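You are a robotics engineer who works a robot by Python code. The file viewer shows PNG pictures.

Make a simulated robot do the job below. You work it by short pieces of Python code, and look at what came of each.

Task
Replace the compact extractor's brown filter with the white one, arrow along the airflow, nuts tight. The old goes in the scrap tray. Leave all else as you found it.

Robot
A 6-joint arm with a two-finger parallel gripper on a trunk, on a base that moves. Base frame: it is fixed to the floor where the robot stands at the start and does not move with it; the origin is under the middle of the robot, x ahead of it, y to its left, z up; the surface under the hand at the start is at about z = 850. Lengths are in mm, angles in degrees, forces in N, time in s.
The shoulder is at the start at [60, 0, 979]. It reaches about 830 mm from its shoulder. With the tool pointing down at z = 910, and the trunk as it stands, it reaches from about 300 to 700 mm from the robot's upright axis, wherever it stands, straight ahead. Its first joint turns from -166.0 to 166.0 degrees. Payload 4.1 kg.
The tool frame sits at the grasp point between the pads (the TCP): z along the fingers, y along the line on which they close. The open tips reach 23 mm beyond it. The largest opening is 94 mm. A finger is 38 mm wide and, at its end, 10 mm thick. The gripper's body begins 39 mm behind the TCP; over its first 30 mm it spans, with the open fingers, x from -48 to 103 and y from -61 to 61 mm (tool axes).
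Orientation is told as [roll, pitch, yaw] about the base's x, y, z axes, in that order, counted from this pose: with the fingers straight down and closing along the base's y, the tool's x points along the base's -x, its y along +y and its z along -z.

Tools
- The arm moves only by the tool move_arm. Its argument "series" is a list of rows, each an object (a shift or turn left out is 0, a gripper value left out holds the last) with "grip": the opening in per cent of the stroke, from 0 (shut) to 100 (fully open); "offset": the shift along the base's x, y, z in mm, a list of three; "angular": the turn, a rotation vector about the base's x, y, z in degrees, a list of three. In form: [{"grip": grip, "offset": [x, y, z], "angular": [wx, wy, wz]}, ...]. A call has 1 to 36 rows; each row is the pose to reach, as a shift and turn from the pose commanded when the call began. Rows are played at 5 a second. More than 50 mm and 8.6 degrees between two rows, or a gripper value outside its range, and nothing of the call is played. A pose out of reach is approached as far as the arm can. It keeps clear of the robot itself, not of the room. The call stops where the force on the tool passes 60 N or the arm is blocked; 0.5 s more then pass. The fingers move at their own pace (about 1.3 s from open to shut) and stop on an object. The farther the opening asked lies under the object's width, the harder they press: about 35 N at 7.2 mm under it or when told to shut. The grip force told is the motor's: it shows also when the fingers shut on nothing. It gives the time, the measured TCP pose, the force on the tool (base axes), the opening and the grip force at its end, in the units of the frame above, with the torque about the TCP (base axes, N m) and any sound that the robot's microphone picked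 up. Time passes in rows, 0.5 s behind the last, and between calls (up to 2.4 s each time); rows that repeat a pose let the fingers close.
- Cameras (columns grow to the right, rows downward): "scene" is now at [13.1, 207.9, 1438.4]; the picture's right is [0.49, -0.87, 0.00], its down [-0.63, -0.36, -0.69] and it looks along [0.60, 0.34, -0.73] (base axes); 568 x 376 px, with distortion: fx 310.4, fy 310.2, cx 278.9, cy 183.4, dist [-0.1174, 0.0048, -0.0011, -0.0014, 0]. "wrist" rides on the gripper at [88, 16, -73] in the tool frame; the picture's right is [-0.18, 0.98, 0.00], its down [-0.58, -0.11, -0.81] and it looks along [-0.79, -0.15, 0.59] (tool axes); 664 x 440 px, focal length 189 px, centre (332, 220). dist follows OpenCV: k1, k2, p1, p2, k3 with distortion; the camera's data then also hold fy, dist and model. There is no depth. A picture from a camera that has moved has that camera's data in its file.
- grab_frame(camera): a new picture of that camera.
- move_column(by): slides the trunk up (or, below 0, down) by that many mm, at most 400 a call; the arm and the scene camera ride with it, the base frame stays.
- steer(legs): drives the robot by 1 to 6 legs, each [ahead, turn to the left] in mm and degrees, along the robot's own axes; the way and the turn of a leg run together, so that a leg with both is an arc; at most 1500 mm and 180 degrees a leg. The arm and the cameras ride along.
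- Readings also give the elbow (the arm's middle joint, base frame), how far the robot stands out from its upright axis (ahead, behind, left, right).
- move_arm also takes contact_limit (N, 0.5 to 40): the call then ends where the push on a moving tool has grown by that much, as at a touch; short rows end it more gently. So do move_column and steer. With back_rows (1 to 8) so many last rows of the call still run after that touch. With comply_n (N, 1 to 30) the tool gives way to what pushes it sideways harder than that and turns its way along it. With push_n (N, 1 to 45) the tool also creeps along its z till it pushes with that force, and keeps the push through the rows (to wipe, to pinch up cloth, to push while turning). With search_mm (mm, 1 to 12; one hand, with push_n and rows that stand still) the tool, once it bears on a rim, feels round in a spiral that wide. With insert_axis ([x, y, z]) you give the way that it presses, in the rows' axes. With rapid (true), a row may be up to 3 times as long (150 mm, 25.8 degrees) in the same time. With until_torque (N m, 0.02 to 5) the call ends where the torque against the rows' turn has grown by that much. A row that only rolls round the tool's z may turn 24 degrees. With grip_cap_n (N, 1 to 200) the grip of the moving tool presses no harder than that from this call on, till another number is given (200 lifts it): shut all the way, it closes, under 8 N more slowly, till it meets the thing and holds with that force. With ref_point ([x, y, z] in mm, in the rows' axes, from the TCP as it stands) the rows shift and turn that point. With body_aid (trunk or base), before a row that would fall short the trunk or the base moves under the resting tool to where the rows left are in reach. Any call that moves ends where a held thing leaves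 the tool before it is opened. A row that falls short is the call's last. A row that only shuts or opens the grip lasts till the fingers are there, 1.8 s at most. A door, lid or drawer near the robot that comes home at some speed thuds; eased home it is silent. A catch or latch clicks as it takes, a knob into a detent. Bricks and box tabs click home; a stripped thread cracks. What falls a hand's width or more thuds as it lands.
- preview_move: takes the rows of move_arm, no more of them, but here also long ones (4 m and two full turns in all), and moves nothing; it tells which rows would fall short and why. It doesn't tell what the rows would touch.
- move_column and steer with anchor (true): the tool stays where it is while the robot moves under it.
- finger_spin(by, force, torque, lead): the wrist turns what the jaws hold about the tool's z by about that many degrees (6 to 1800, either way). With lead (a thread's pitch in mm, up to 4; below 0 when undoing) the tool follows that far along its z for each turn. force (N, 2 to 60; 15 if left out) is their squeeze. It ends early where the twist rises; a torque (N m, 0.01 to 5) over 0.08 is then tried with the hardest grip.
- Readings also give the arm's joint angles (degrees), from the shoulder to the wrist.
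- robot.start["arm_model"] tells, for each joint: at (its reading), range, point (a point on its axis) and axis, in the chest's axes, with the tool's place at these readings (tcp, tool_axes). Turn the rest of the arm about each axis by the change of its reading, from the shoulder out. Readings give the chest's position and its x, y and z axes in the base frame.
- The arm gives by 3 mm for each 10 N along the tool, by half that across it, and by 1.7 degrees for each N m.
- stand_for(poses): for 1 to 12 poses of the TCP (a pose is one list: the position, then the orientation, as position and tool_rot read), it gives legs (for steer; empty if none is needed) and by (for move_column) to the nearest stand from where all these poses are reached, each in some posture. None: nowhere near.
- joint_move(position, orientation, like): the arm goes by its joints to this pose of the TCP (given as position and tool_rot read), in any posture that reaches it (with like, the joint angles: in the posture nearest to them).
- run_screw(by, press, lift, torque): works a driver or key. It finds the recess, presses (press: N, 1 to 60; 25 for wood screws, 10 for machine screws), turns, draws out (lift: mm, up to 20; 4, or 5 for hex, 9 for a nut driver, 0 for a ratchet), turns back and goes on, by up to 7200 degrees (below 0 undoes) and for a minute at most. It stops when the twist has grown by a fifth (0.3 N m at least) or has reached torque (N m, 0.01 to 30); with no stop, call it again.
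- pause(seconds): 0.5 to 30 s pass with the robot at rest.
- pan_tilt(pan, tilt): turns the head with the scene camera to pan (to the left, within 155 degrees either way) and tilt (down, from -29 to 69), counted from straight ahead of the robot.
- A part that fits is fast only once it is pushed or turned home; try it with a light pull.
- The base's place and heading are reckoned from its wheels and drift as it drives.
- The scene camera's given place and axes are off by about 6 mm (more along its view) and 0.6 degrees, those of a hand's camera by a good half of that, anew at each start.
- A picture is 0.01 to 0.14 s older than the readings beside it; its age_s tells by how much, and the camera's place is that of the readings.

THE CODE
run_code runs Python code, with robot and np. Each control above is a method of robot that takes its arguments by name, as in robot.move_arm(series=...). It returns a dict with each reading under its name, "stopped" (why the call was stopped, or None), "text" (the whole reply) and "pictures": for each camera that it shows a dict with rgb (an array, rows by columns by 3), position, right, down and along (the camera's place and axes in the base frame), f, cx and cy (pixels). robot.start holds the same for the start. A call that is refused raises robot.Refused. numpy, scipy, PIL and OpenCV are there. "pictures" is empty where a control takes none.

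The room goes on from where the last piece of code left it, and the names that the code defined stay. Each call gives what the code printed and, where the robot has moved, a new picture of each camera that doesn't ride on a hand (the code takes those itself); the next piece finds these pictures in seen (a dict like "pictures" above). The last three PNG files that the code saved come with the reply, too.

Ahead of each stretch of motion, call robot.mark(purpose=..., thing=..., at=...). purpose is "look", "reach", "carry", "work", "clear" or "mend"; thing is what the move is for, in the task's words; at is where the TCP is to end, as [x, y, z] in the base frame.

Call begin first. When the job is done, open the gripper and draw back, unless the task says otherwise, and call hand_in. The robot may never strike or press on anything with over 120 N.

Request:
begin()

```text
The code runs in /workdir/runs/start0.
time: 0.0
position: [334.9, 269.5, 1086.3]
tool_rot: [0.0, 0.0, 0.0]
wrist_force: [0.8, 0.8, -0.4]
torque: [0.0, 0.01, 0.01]
finger_gap: 94.1
grasp_force: 0.1
joint angles: [-44.4, 2.0, 0.0, 98.6, 0.0, 79.4, 44.3]
elbow: [94.7, 32.3, 1290.1]
trunk travel left (down, up): [-409.0, 181.0]
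robot x, y, heading: [-1.0, 3.2, 0.1]
stands out: [388.0, 255.0, 330.0, 268.0]
chest position: [0.4, -0.2, 978.8]
chest axes: [[1.0, 0.0, 0.0], [0.0, 1.0, -0.0001], [0.0, 0.0001, 1.0]]
head pan, tilt: [29.5, 46.5]
at 0 s; pictures: scene
```

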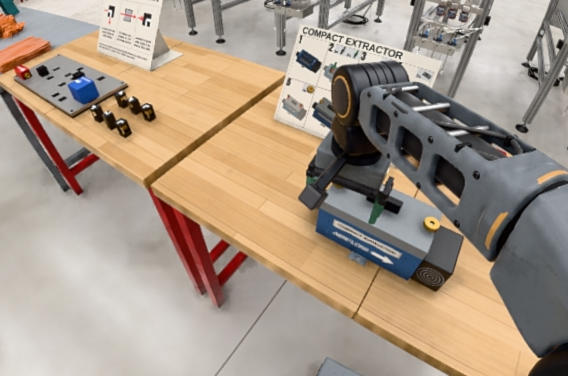

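```python
from PIL import Image
import json
print({k:v for k,v in robot.start.items() if k not in('pictures','text')})
def save(p,name,scale=2):
    im=Image.fromarray(p['rgb'])
    im=im.resize((im.width*scale,im.height*scale),Image.LANCZOS); im.save(name)
r=robot.grab_frame(camera='wrist'); print(r['text'])
w=r['pictures']['wrist']; save(w,'w.png')
print({k:v for k,v in w.items() if k!='rgb'})
r=robot.grab_frame(camera='scene')
s=r['pictures']['scene']; save(s,'s.png',3)
print({k:v for k,v in s.items() if k!='rgb'})
```

```text
{'stopped': None, 'time': 0.0, 'position': [334.9, 269.5, 1086.3], 'tool_rot': [0.0, 0.0, 0.0], 'wrist_force': [0.8, 0.8, -0.4], 'torque': [0.0, 0.01, 0.01], 'finger_gap': 94.1, 'grasp_force': 0.1, 'joint angles': [-44.4, 2.0, 0.0, 98.6, 0.0, 79.4, 44.3], 'elbow': [94.7, 32.3, 1290.1], 'trunk travel left (down, up)': [-409.0, 181.0], 'robot x, y, heading': [-1.0, 3.2, 0.1], 'stands out': [388.0, 255.0, 330.0, 268.0], 'chest position': [0.4, -0.2, 978.8], 'chest axes': [[1.0, 0.0, 0.0], [0.0, 1.0, -0.0001], [0.0, 0.0001, 1.0]], 'head pan, tilt': [29.5, 46.5], 'arm_model': {'at': [-44.35, 2.03, 0.0, 98.61, 0.0, 79.37, 44.35], 'range': [[-164.0, 164.0], [-84.0, 118.0], [0.0, 0.0], [2.0, 147.0], [-164.0, 164.0], [-115.0, 115.0], [-172.0, 172.0]], 'point': [[60.0, -0.1, -160.8], [60.0, -0.1, 0.1], [62.4, 2.2, 93.7], [93.8, 32.9, 310.8], [174.4, 111.6, 326.5], [335.3, 269.0, 284.2], [335.3, 269.0, 214.2]], 'axis': [[0.0, 0.0001, -1.0], [-0.6991, 0.715, 0.0001], [0.0, 0.0, 0.0], [-0.6991, 0.715, 0.0001], [0.7028, 0.6871, -0.1845], [-0.6991, 0.715, 0.0001], [0.0, 0.0001, -1.0]], 'slides': [False, False, False, False, False, False, False], 'tcp': [335.3, 269.0, 107.2], 'tool_axes': [[-1.0, -0.0001, 0.0], [-0.0001, 1.0, 0.0001], [0.0, 0.0001, -1.0]]}}
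taken
{'position': array([ 248.5,  287. , 1160.1]), 'right': array([ 0.183 ,  0.9831, -0.001 ]), 'down': array([ 0.5818, -0.1075,  0.8061]), 'along': array([ 0.7924, -0.1481, -0.5917]), 'f': 189.2, 'cx': 332.0, 'cy': 220.0, 'age_s': 0.055}
{'position': array([  13.1,  207.9, 1438.4]), 'right': array([ 4.924e-01, -8.704e-01,  1.000e-04]), 'down': array([-0.6313, -0.3572, -0.6883]), 'along': array([ 0.5991,  0.3389, -0.7254]), 'f': 310.4, 'cx': 278.9, 'cy': 183.4, 'fy': 310.2, 'dist': array([-0.1174,  0.0048, -0.0011, -0.0014,  0.    ]), 'model': 'radial', 'age_s': 0.052}
at 0 s; pictures: w.png, s.png
```

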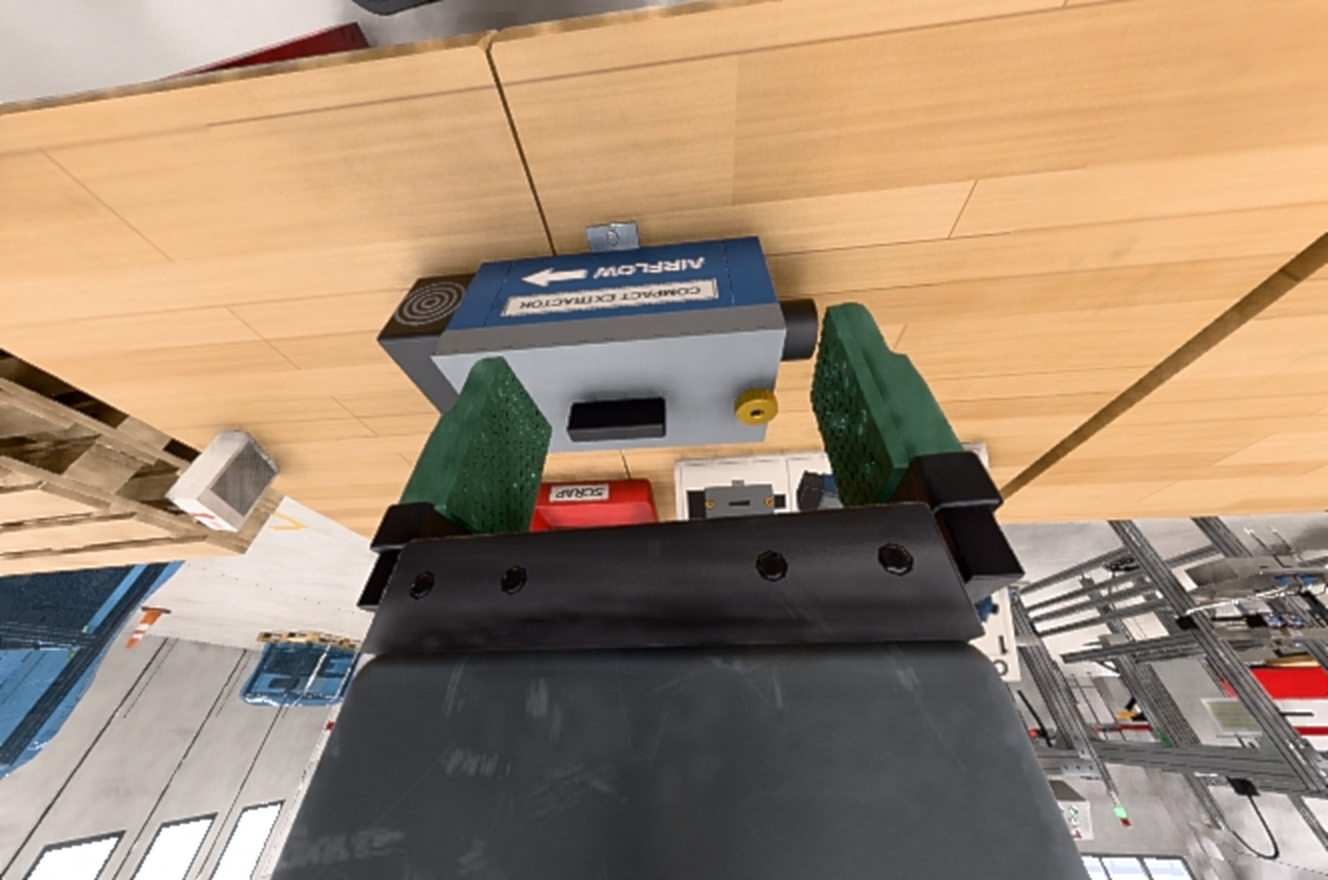

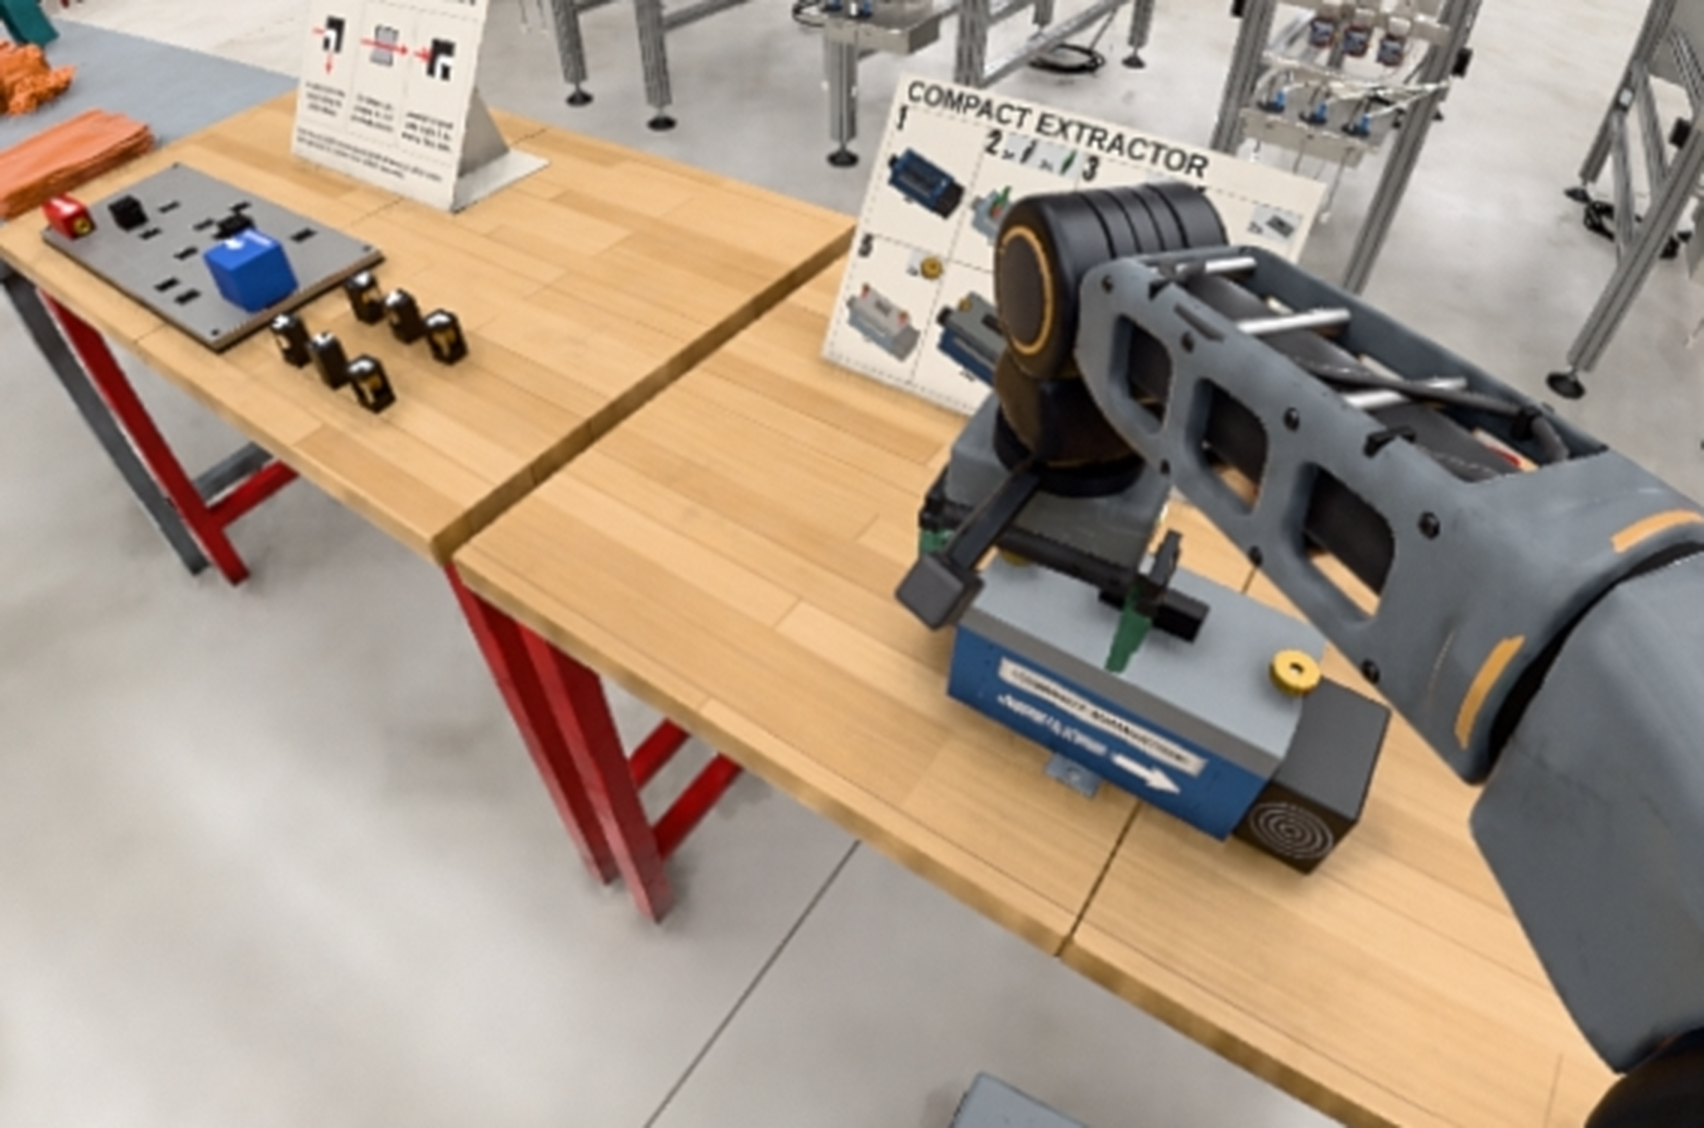

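```python
import cv2
from scipy.spatial.transform import Rotation as Rot
np.set_printoptions(precision=2,suppress=True)
def ray(p,u,v):
    if 'dist' in p:
        K=np.array([[p['f'],0,p['cx']],[0,p.get('fy',p['f']),p['cy']],[0,0,1]])
        x,y=cv2.undistortPointsIter(np.array([[[u,v]]],float),K,np.array(p['dist'],float),None,None,(3,100,1e-9))[0,0]
    else:
        x=(u-p['cx'])/p['f']; y=(v-p['cy'])/p['f']
    d=np.array(p['along'])+x*np.array(p['right'])+y*np.array(p['down'])
    return np.array(p['position'],float),d/np.linalg.norm(d)
def atz(p,u,v,z):
    o,d=ray(p,u,v); return o+d*(z-o[2])/d[2]
def proj(p,P):
    q=np.array(P,float)-p['position']
    c=np.array([q@p['right'],q@p['down'],q@p['along']])
    if 'dist' in p:
        K=np.array([[p['f'],0,p['cx']],[0,p.get('fy',p['f']),p['cy']],[0,0,1]])
        return cv2.projectPoints(c[None],np.zeros(3),np.zeros(3),K,np.array(p['dist'],float))[0][0,0]
    return np.array([p['cx']+p['f']*c[0]/c[2],p['cy']+p['f']*c[1]/c[2]])
def tri(*obs):
    A=np.zeros((3,3));b=np.zeros(3);R=[]
    for p,u,v in obs:
        o,d=ray(p,u,v);M=np.eye(3)-np.outer(d,d);A+=M;b+=M@o;R.append((o,M))
    X=np.linalg.solve(A,b)
    return X,[round(float(np.linalg.norm(M@(X-o))),2) for o,M in R]
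def crop(p,box,name,scale=6,rot=False,grid=0):
    from PIL import ImageDraw
    im=Image.fromarray(p['rgb']).crop(box)
    im=im.resize((im.width*scale,im.height*scale),Image.BICUBIC)
    if grid:
        d=ImageDraw.Draw(im)
        for x in range((box[0]//grid+1)*grid,box[2],grid):
            X=(x-box[0]+.5)*scale; d.line([(X,0),(X,8)],fill=(255,0,0)); d.text((X+2,8),str(x),fill=(255,0,0))
            for y in range((box[1]//grid+1)*grid,box[3],grid):
                Y=(y-box[1]+.5)*scale; d.ellipse([X-1,Y-1,X+1,Y+1],fill=(255,0,255))
        for y in range((box[1]//grid+1)*grid,box[3],grid):
            Y=(y-box[1]+.5)*scale; d.line([(0,Y),(8,Y)],fill=(255,0,0)); d.text((10,Y-4),str(y),fill=(255,0,0))
    if rot: im=im.rotate(180)
    im.save(name)
s0,w0=s,w
crop(s0,(290,160,480,310),'a.png',7,grid=10)
crop(w0,(170,95,430,280),'b.png',5,grid=10)
crop(w0,(60,190,180,290),'c.png',8,rot=True)
```

```text
at 0 s; pictures: a.png, b.png, c.png
```

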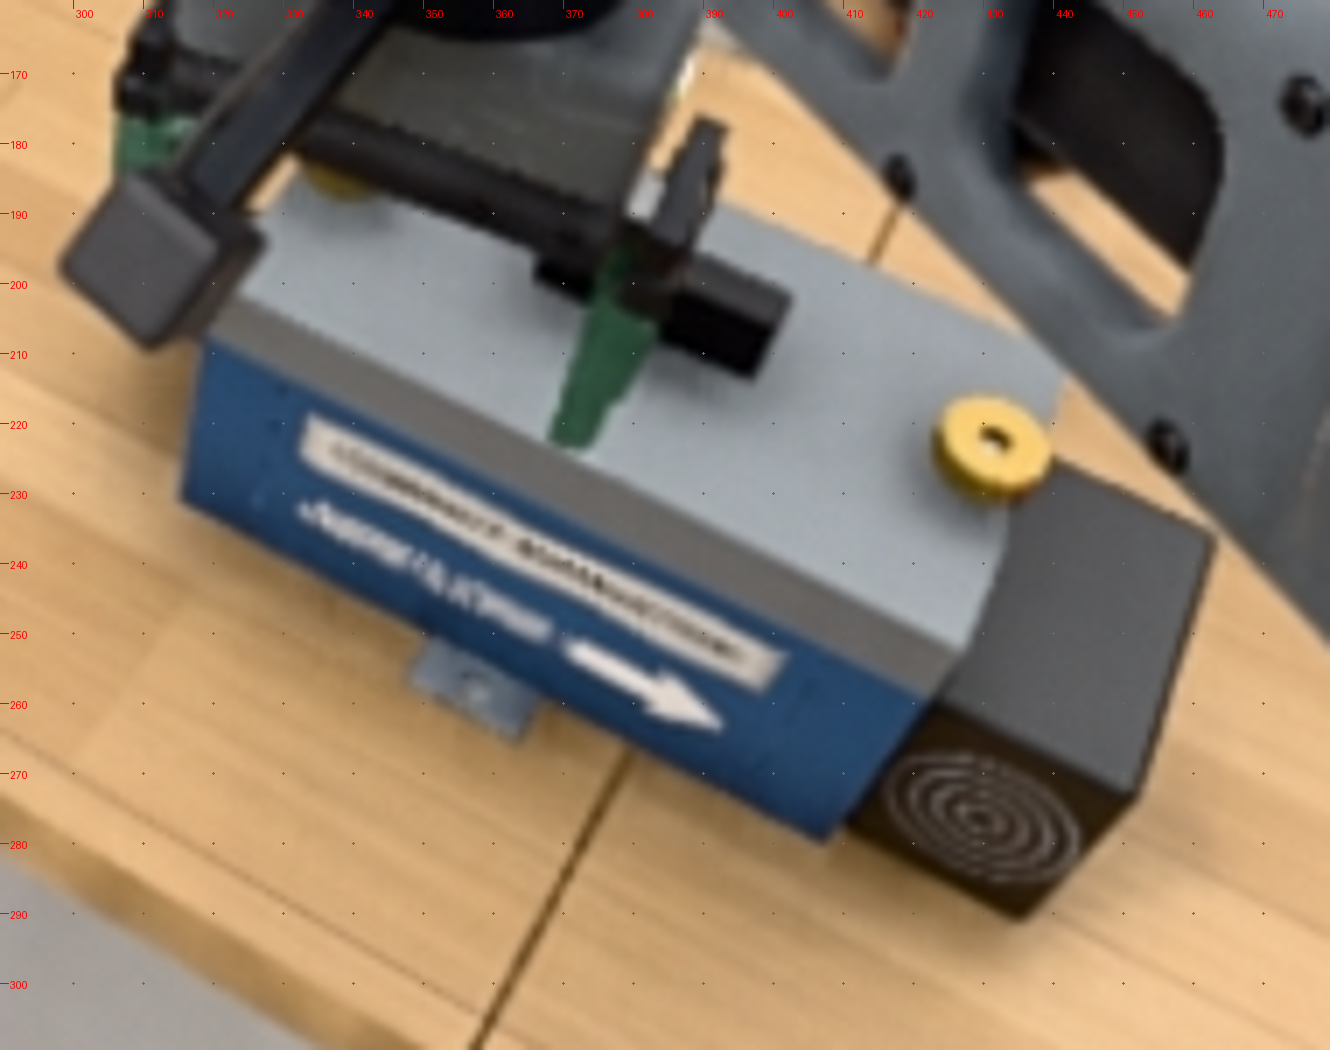

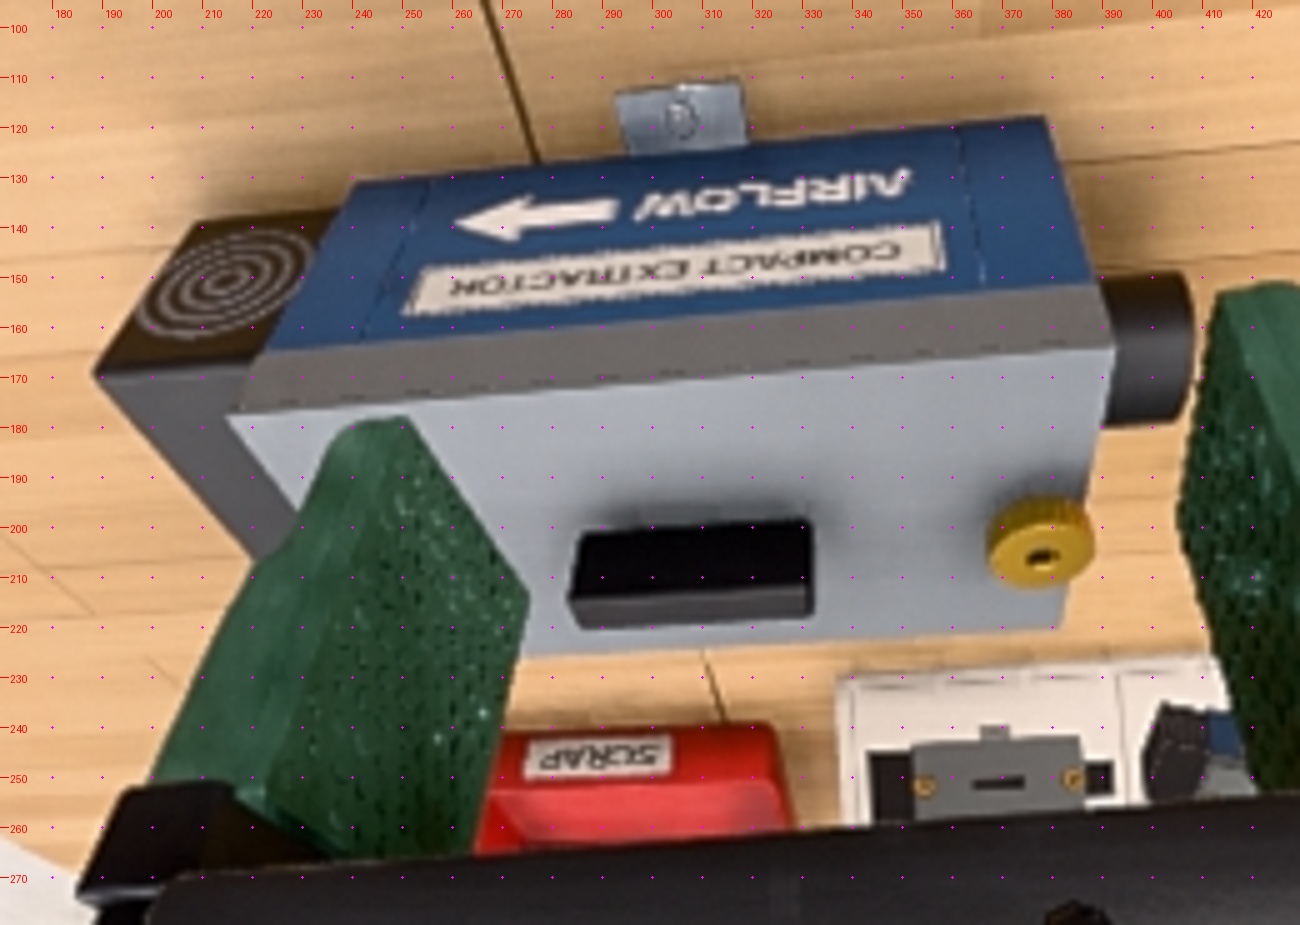

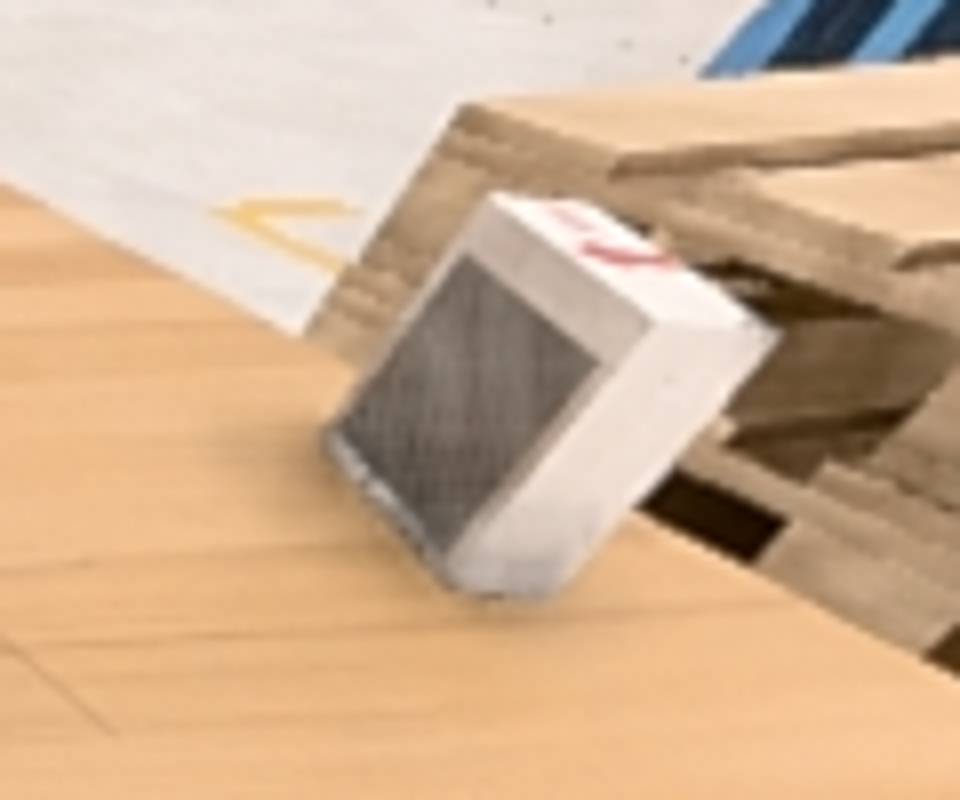

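```python
pairs={'lid front right top':((426.7,252.5),(215,177.8)),
'body front right bottom':((407.3,280),(240.7,131.3)),
'body front left bottom':((315.3,230.5),(378.5,117.8)),
'fan front right top':((452,273),(188.3,169)),
'fan front right bottom':((435.5,291),(209,139)),
'blue top right':((422.5,259.5),(222.5,165)),
'tab right':((363.5,265.5),(292.7,113)),
'tab left':((348,257),(317,110.3)),
'arrow tip':((392.7,263.5),(260.5,139.3)),
'handle top front right':((400,208.5),(283.5,214.5)),
'handle top back right':((402.7,202),(285.7,220.3)),
}
for k,(a,b) in pairs.items(): print(k,tri((s0,*a),(w0,*b)))
for z in (850,): 
    print('filter base',[atz(w0,u,v,z) for u,v in [(180-325/8,290-445/8),(180-450/8,290-595/8),(180-545/8,290-600/8)]])
    print('tray',atz(w0,323,239,z),atz(w0,270,241,z))
    print('card',atz(w0,337,229.5,z),atz(w0,412,226,z),atz(s0,274,119,z))
    print('edge',atz(s0,152,184,z),atz(s0,355,314,z),atz(w0,0,57,z),atz(w0,390,3,z))
for z in (950,955,960,965,970):
    print(z,atz(s0,431.7,222.3,z),atz(w0,378,205.8,z))
```

```text
lid front right top (array([374.88, 117.49, 980.76]), [1.19, 1.19])
body front right bottom (array([375.54, 118.05, 873.14]), [0.68, 0.68])
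body front left bottom (array([390.92, 329.3 , 879.56]), [1.0, 1.0])
fan front right top (array([379.13,  58.98, 947.07]), [0.22, 0.22])
fan front right bottom (array([377.92,  60.45, 873.52]), [0.47, 0.47])
blue top right (array([376.95, 116.09, 953.84]), [0.71, 0.71])
tab right (array([364.07, 207.84, 874.06]), [0.67, 0.67])
tab left (array([366.89, 243.2 , 874.51]), [0.5, 0.5])
arrow tip (array([377.23, 158.13, 904.43]), [1.11, 1.11])
handle top front right (array([ 427.49,  187.74, 1005.77]), [2.62, 2.62])
handle top back right (array([ 440.63,  186.81, 1007.93]), [0.57, 0.57])
filter base [array([ 629.39, -390.77,  850.  ]), array([ 542.46, -337.89,  850.  ]), array([ 534.41, -366.33,  850.  ])]
tray [759.84 162.12 850.  ] [740.93 -10.92 850.  ]
card [713.41 215.27 850.  ] [734.66 431.59 850.  ] [744.17 639.83 850.  ]
edge [330.91 775.04 850.  ] [271.15 186.67 850.  ] [ 241.27 -142.89  850.  ] [285.55 343.55 850.  ]
950 [473.41 117.15 950.  ] [503.94 318.88 950.  ]
955 [468.7  118.08 955.  ] [497.86 318.12 955.  ]
960 [463.99 119.01 960.  ] [491.78 317.36 960.  ]
965 [459.28 119.94 965.  ] [485.7 316.6 965. ]
970 [454.56 120.87 970.  ] [479.62 315.84 970.  ]
at 0 s; pictures: none, as the robot has not moved
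```

```python
R0=np.diag([-1.,1,-1])
def Rof(rpy): return Rot.from_euler('xyz',rpy,degrees=True)
S={'last':robot.start,'grip':100.}
KEYS=['time','position','tool_rot','wrist_force','torque','finger_gap','grasp_force','joint angles','stopped']
def rep(r,full=True):
    S['last']=r
    print(r['text'] if full else {k:r.get(k) for k in KEYS})
    return r
def pos(): return np.array(S['last']['position'],float)
def rpy(): return np.array(S['last']['tool_rot'],float)
def G(mm): return float(np.clip(mm/94*100,0,100))
def path_rows(wps,step=35.,astep=7.,blend=25.,p0=None,r0=None,minrows=2):
    """wps: list of (pos, rpy or None, grip% or None); smooth path with rounded corners and eased ends"""
    p0=pos() if p0 is None else np.array(p0,float); r0=Rof(rpy() if r0 is None else r0)
    P=[p0];W=[np.zeros(3)];Gs=[S['grip']]
    for p,o,g in wps:
        P.append(np.array(p,float))
        if o is None: W.append(W[-1])
        else:
            w=(Rof(o)*r0.inv()).as_rotvec(degrees=True); n=np.linalg.norm(w)
            if n>1e-6:
                alt=w-360*w/n
                if np.linalg.norm(alt-W[-1])<np.linalg.norm(w-W[-1]): w=alt
            W.append(w)
        Gs.append(Gs[-1] if g is None else g)
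    X=np.c_[np.array(P)-p0,np.array(W),np.array(Gs)]
    seg=[max(np.linalg.norm(X[i+1,:3]-X[i,:3])/step,np.linalg.norm(X[i+1,3:6]-X[i,3:6])/astep,1e-3) for i in range(len(X)-1)]
    T=np.r_[0,np.cumsum(seg)]
    def f(t): return np.array([np.interp(t,T,X[:,k]) for k in range(7)])
    n=min(36,max(minrows,int(np.ceil(T[-1]+1.5))))
    v=np.ones(n); 
    if n>=4: v[0]=v[-1]=.4; v[1]=min(v[1],.85); v[-2]=min(v[-2],.85)
    ts=np.cumsum(v)/v.sum()*T[-1]
    rows=[]
    for t in ts:
        h=min(blend/step,t,T[-1]-t); h=max(h,0)
        x=np.mean([f(t+a*h) for a in np.linspace(-1,1,9)],0)
        rows.append({'offset':[float(a) for a in x[:3]],'angular':[float(a) for a in x[3:6]],'grip':float(np.clip(x[6],0,100))})
    return rows
def go(wps,step=35.,astep=7.,blend=25.,hold=0,minrows=2,**kw):
    rows=path_rows(wps,step,astep,blend,minrows=minrows)
    rows+= [rows[-1]]*hold
    r=robot.move_arm(series=rows,**kw); S['grip']=rows[-1]['grip']
    return rep(r)
PICS={}
def shot(name,cam='wrist',scale=2):
    p=robot.grab_frame(camera=cam)['pictures'][cam]
    p['tcp']=pos(); p['rpy']=rpy(); p['gap']=S['last']['finger_gap']
    PICS[name]=p; save(p,name+'.png',scale); return p
w0['tcp']=pos(); w0['rpy']=rpy(); w0['gap']=94.1
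PICS['w0']=w0;PICS['s0']=s0
robot.mark(purpose='reach',thing='right nut',at=[440,122,1065])
r=go([([440,122,1065],[0,0,-4],G(60))])
w1=shot('w1'); s1=shot('s1','scene',3)
```

```text
time: 1.9
position: [440.7, 122.7, 1063.6]
tool_rot: [0.2, 0.3, -3.8]
wrist_force: [-0.5, -0.2, -0.2]
torque: [0.02, 0.02, 0.03]
finger_gap: 59.7
grasp_force: 0.0
joint angles: [-17.7, 5.3, 0.0, 98.5, 0.1, 76.4, 21.6]
elbow: [121.8, 21.2, 1288.5]
joints allow a turn about the tool's z of: [150.0, -190.0]
trunk travel left (down, up): [-409.0, 181.0]
robot x, y, heading: [-1.0, 3.2, 0.1]
stands out: [490.0, 255.0, 307.0, 268.0]
chest position: [0.3, -0.2, 978.8]
chest axes: [[1.0, 0.0, 0.0001], [0.0, 1.0, -0.0001], [-0.0001, 0.0001, 1.0]]
head pan, tilt: [29.5, 46.5]
at 2 s; pictures: scene, w1.png, s1.png
```

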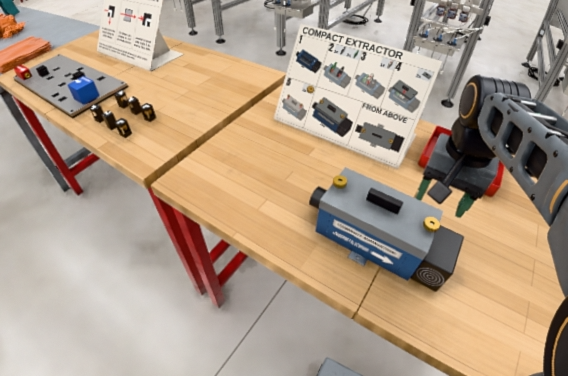

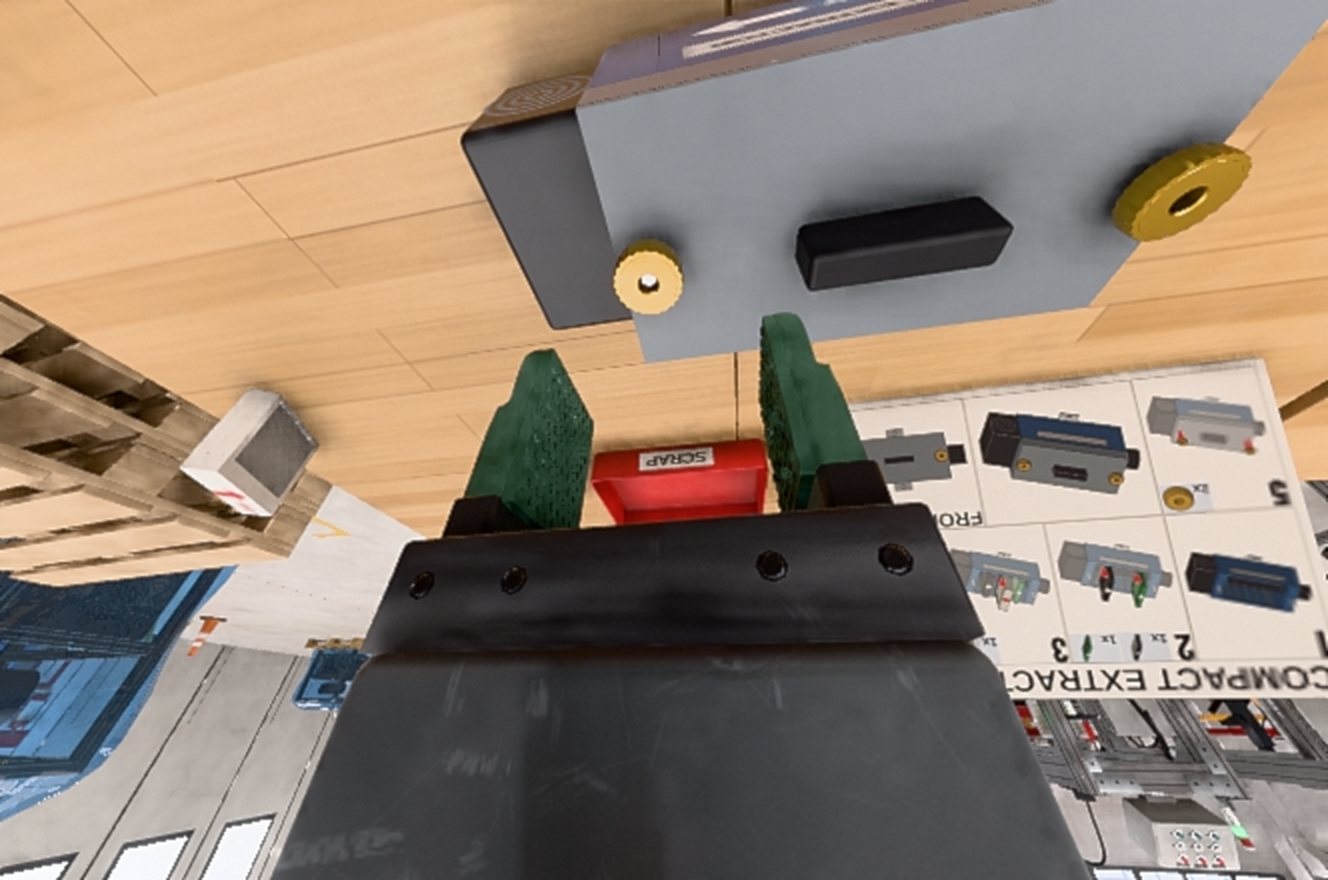

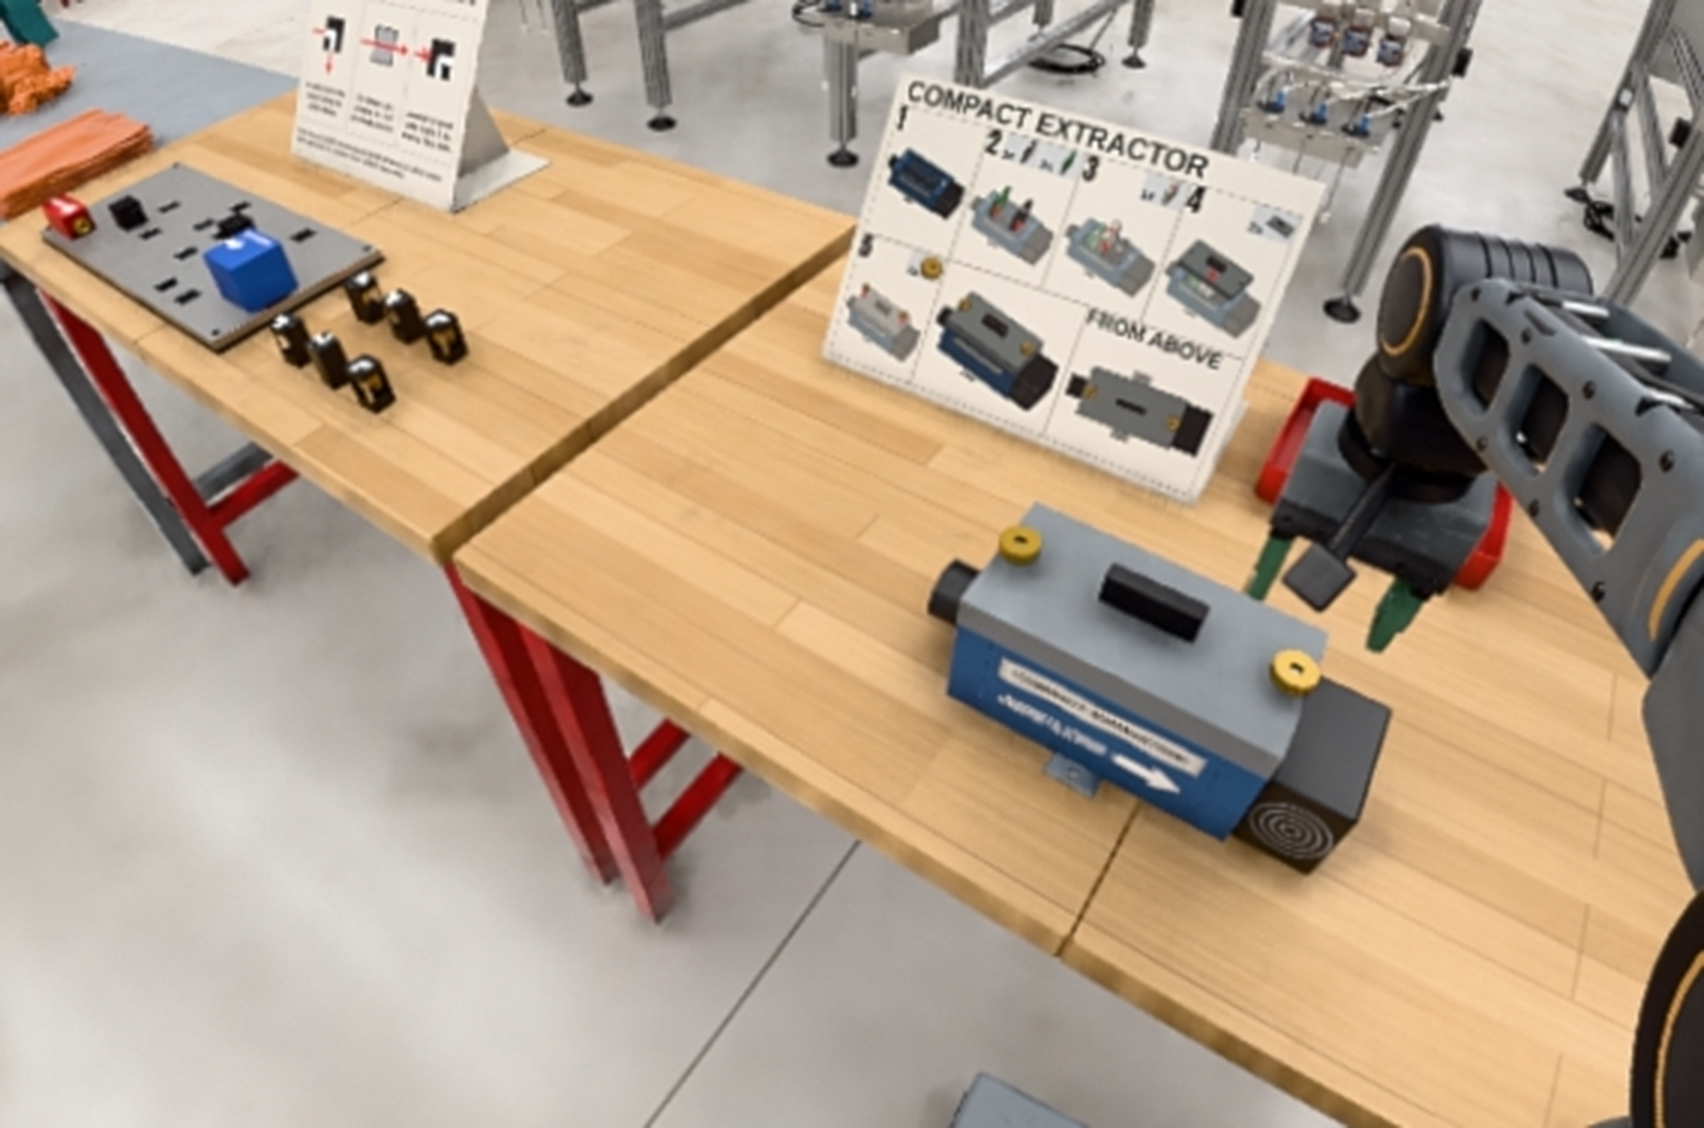

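```python
crop(w1,(410,170,664,360),'a.png',5,rot=True)
crop(w1,(220,10,430,200),'b.png',6,grid=10)
crop(w1,(420,0,664,170),'c.png',5,grid=10)
```

```text
at 2 s; pictures: a.png, b.png, c.png
```

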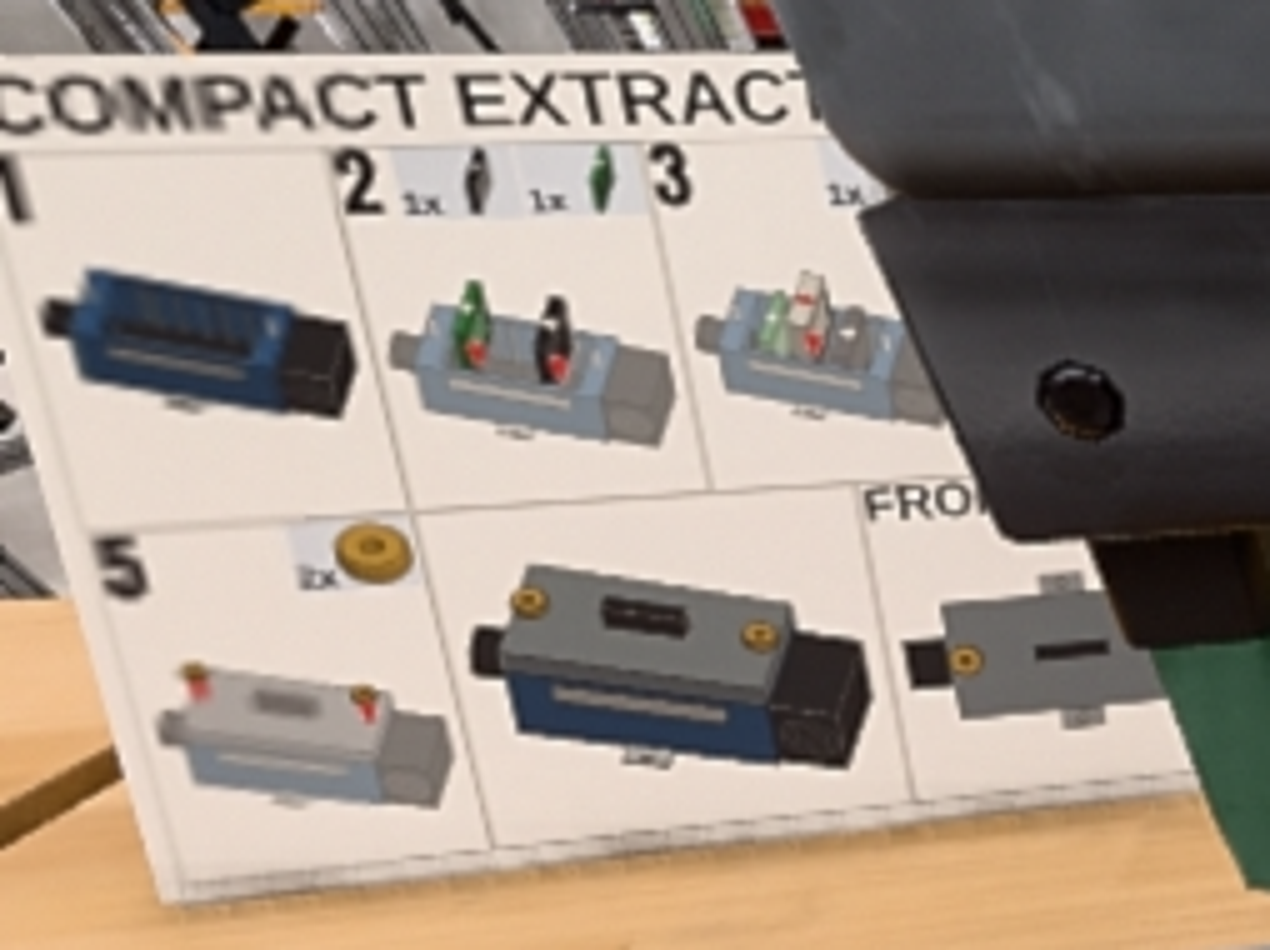

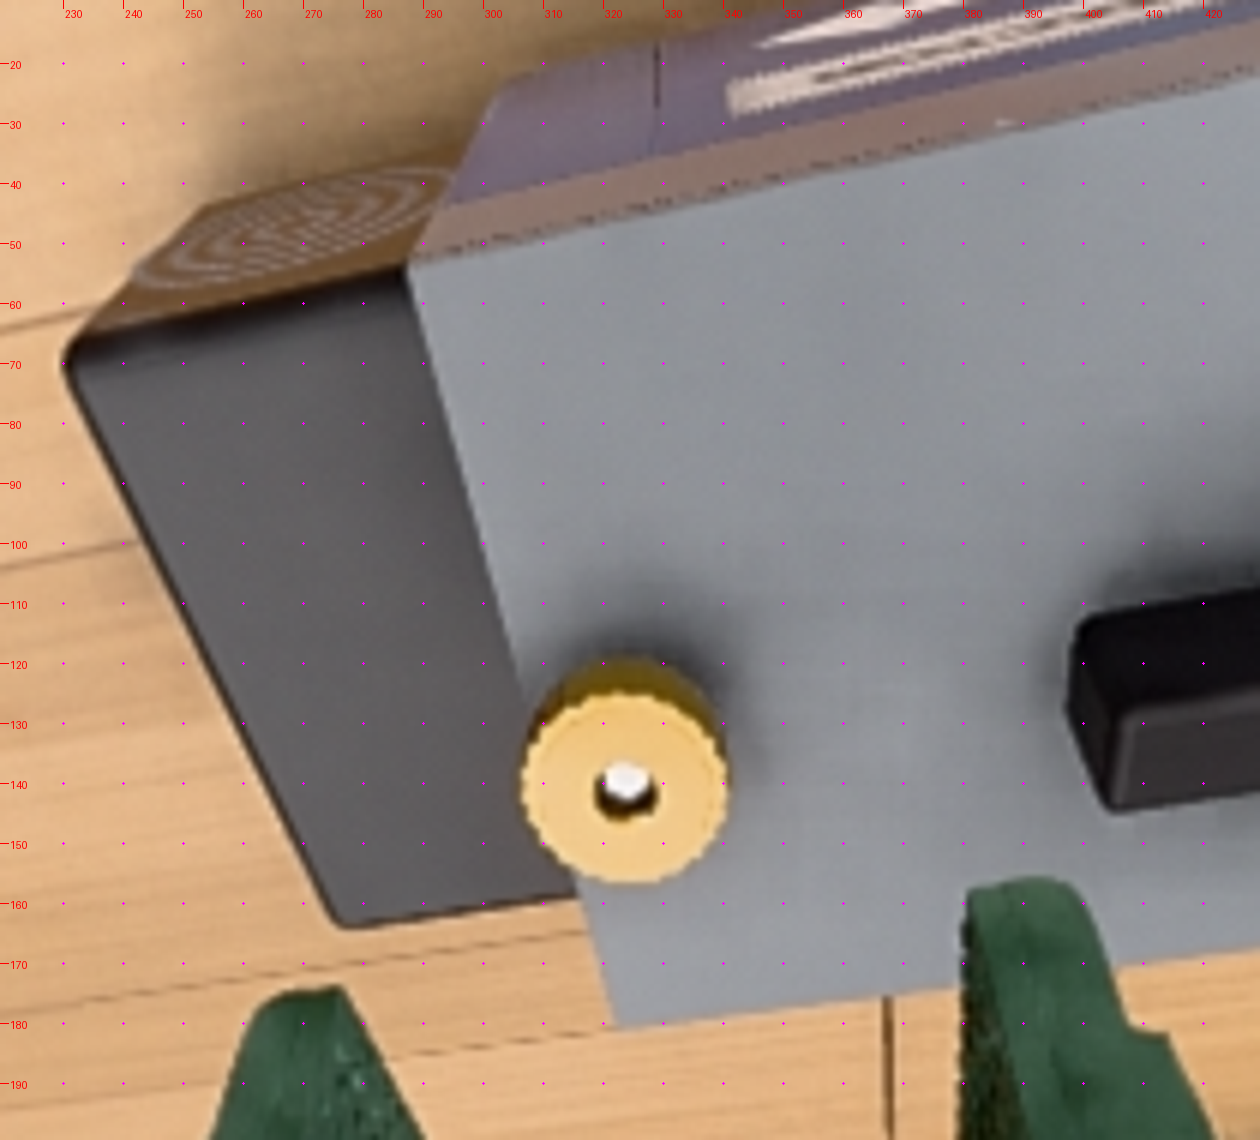

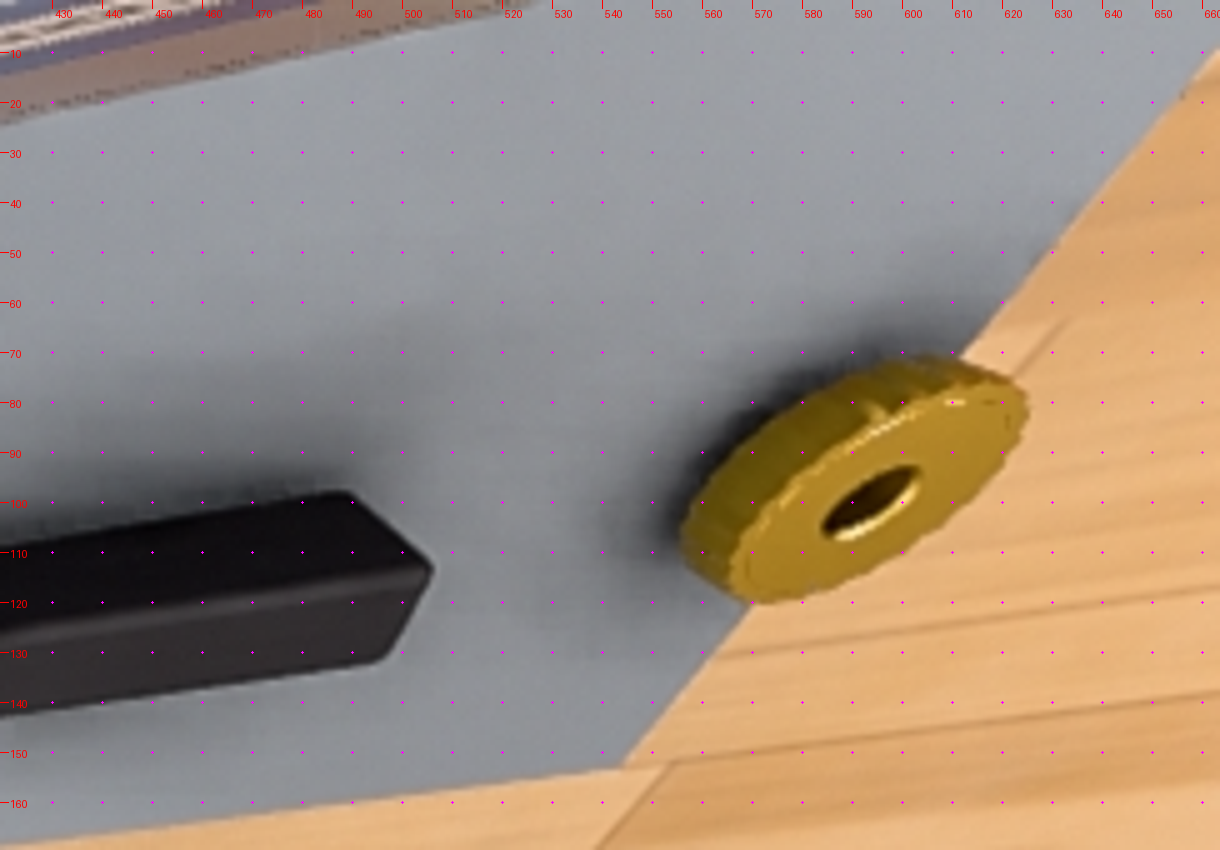

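```python
def avgshot(name,cam,n=6):
    ps=[robot.grab_frame(camera=cam)['pictures'][cam] for i in range(n)]
    p=dict(ps[0]); p['rgb']=np.mean([q['rgb'] for q in ps],0).round().astype(np.uint8)
    p['tcp']=pos(); p['rpy']=rpy(); p['gap']=S['last']['finger_gap']; PICS[name]=p; return p
crop(s1,(265,15,455,175),'a.png',7)
crop(s1,(290,160,480,310),'b.png',7,grid=10)
crop(w1,(80,185,170,270),'c.png',10,grid=10)
```

```text
at 2 s; pictures: a.png, b.png, c.png
```

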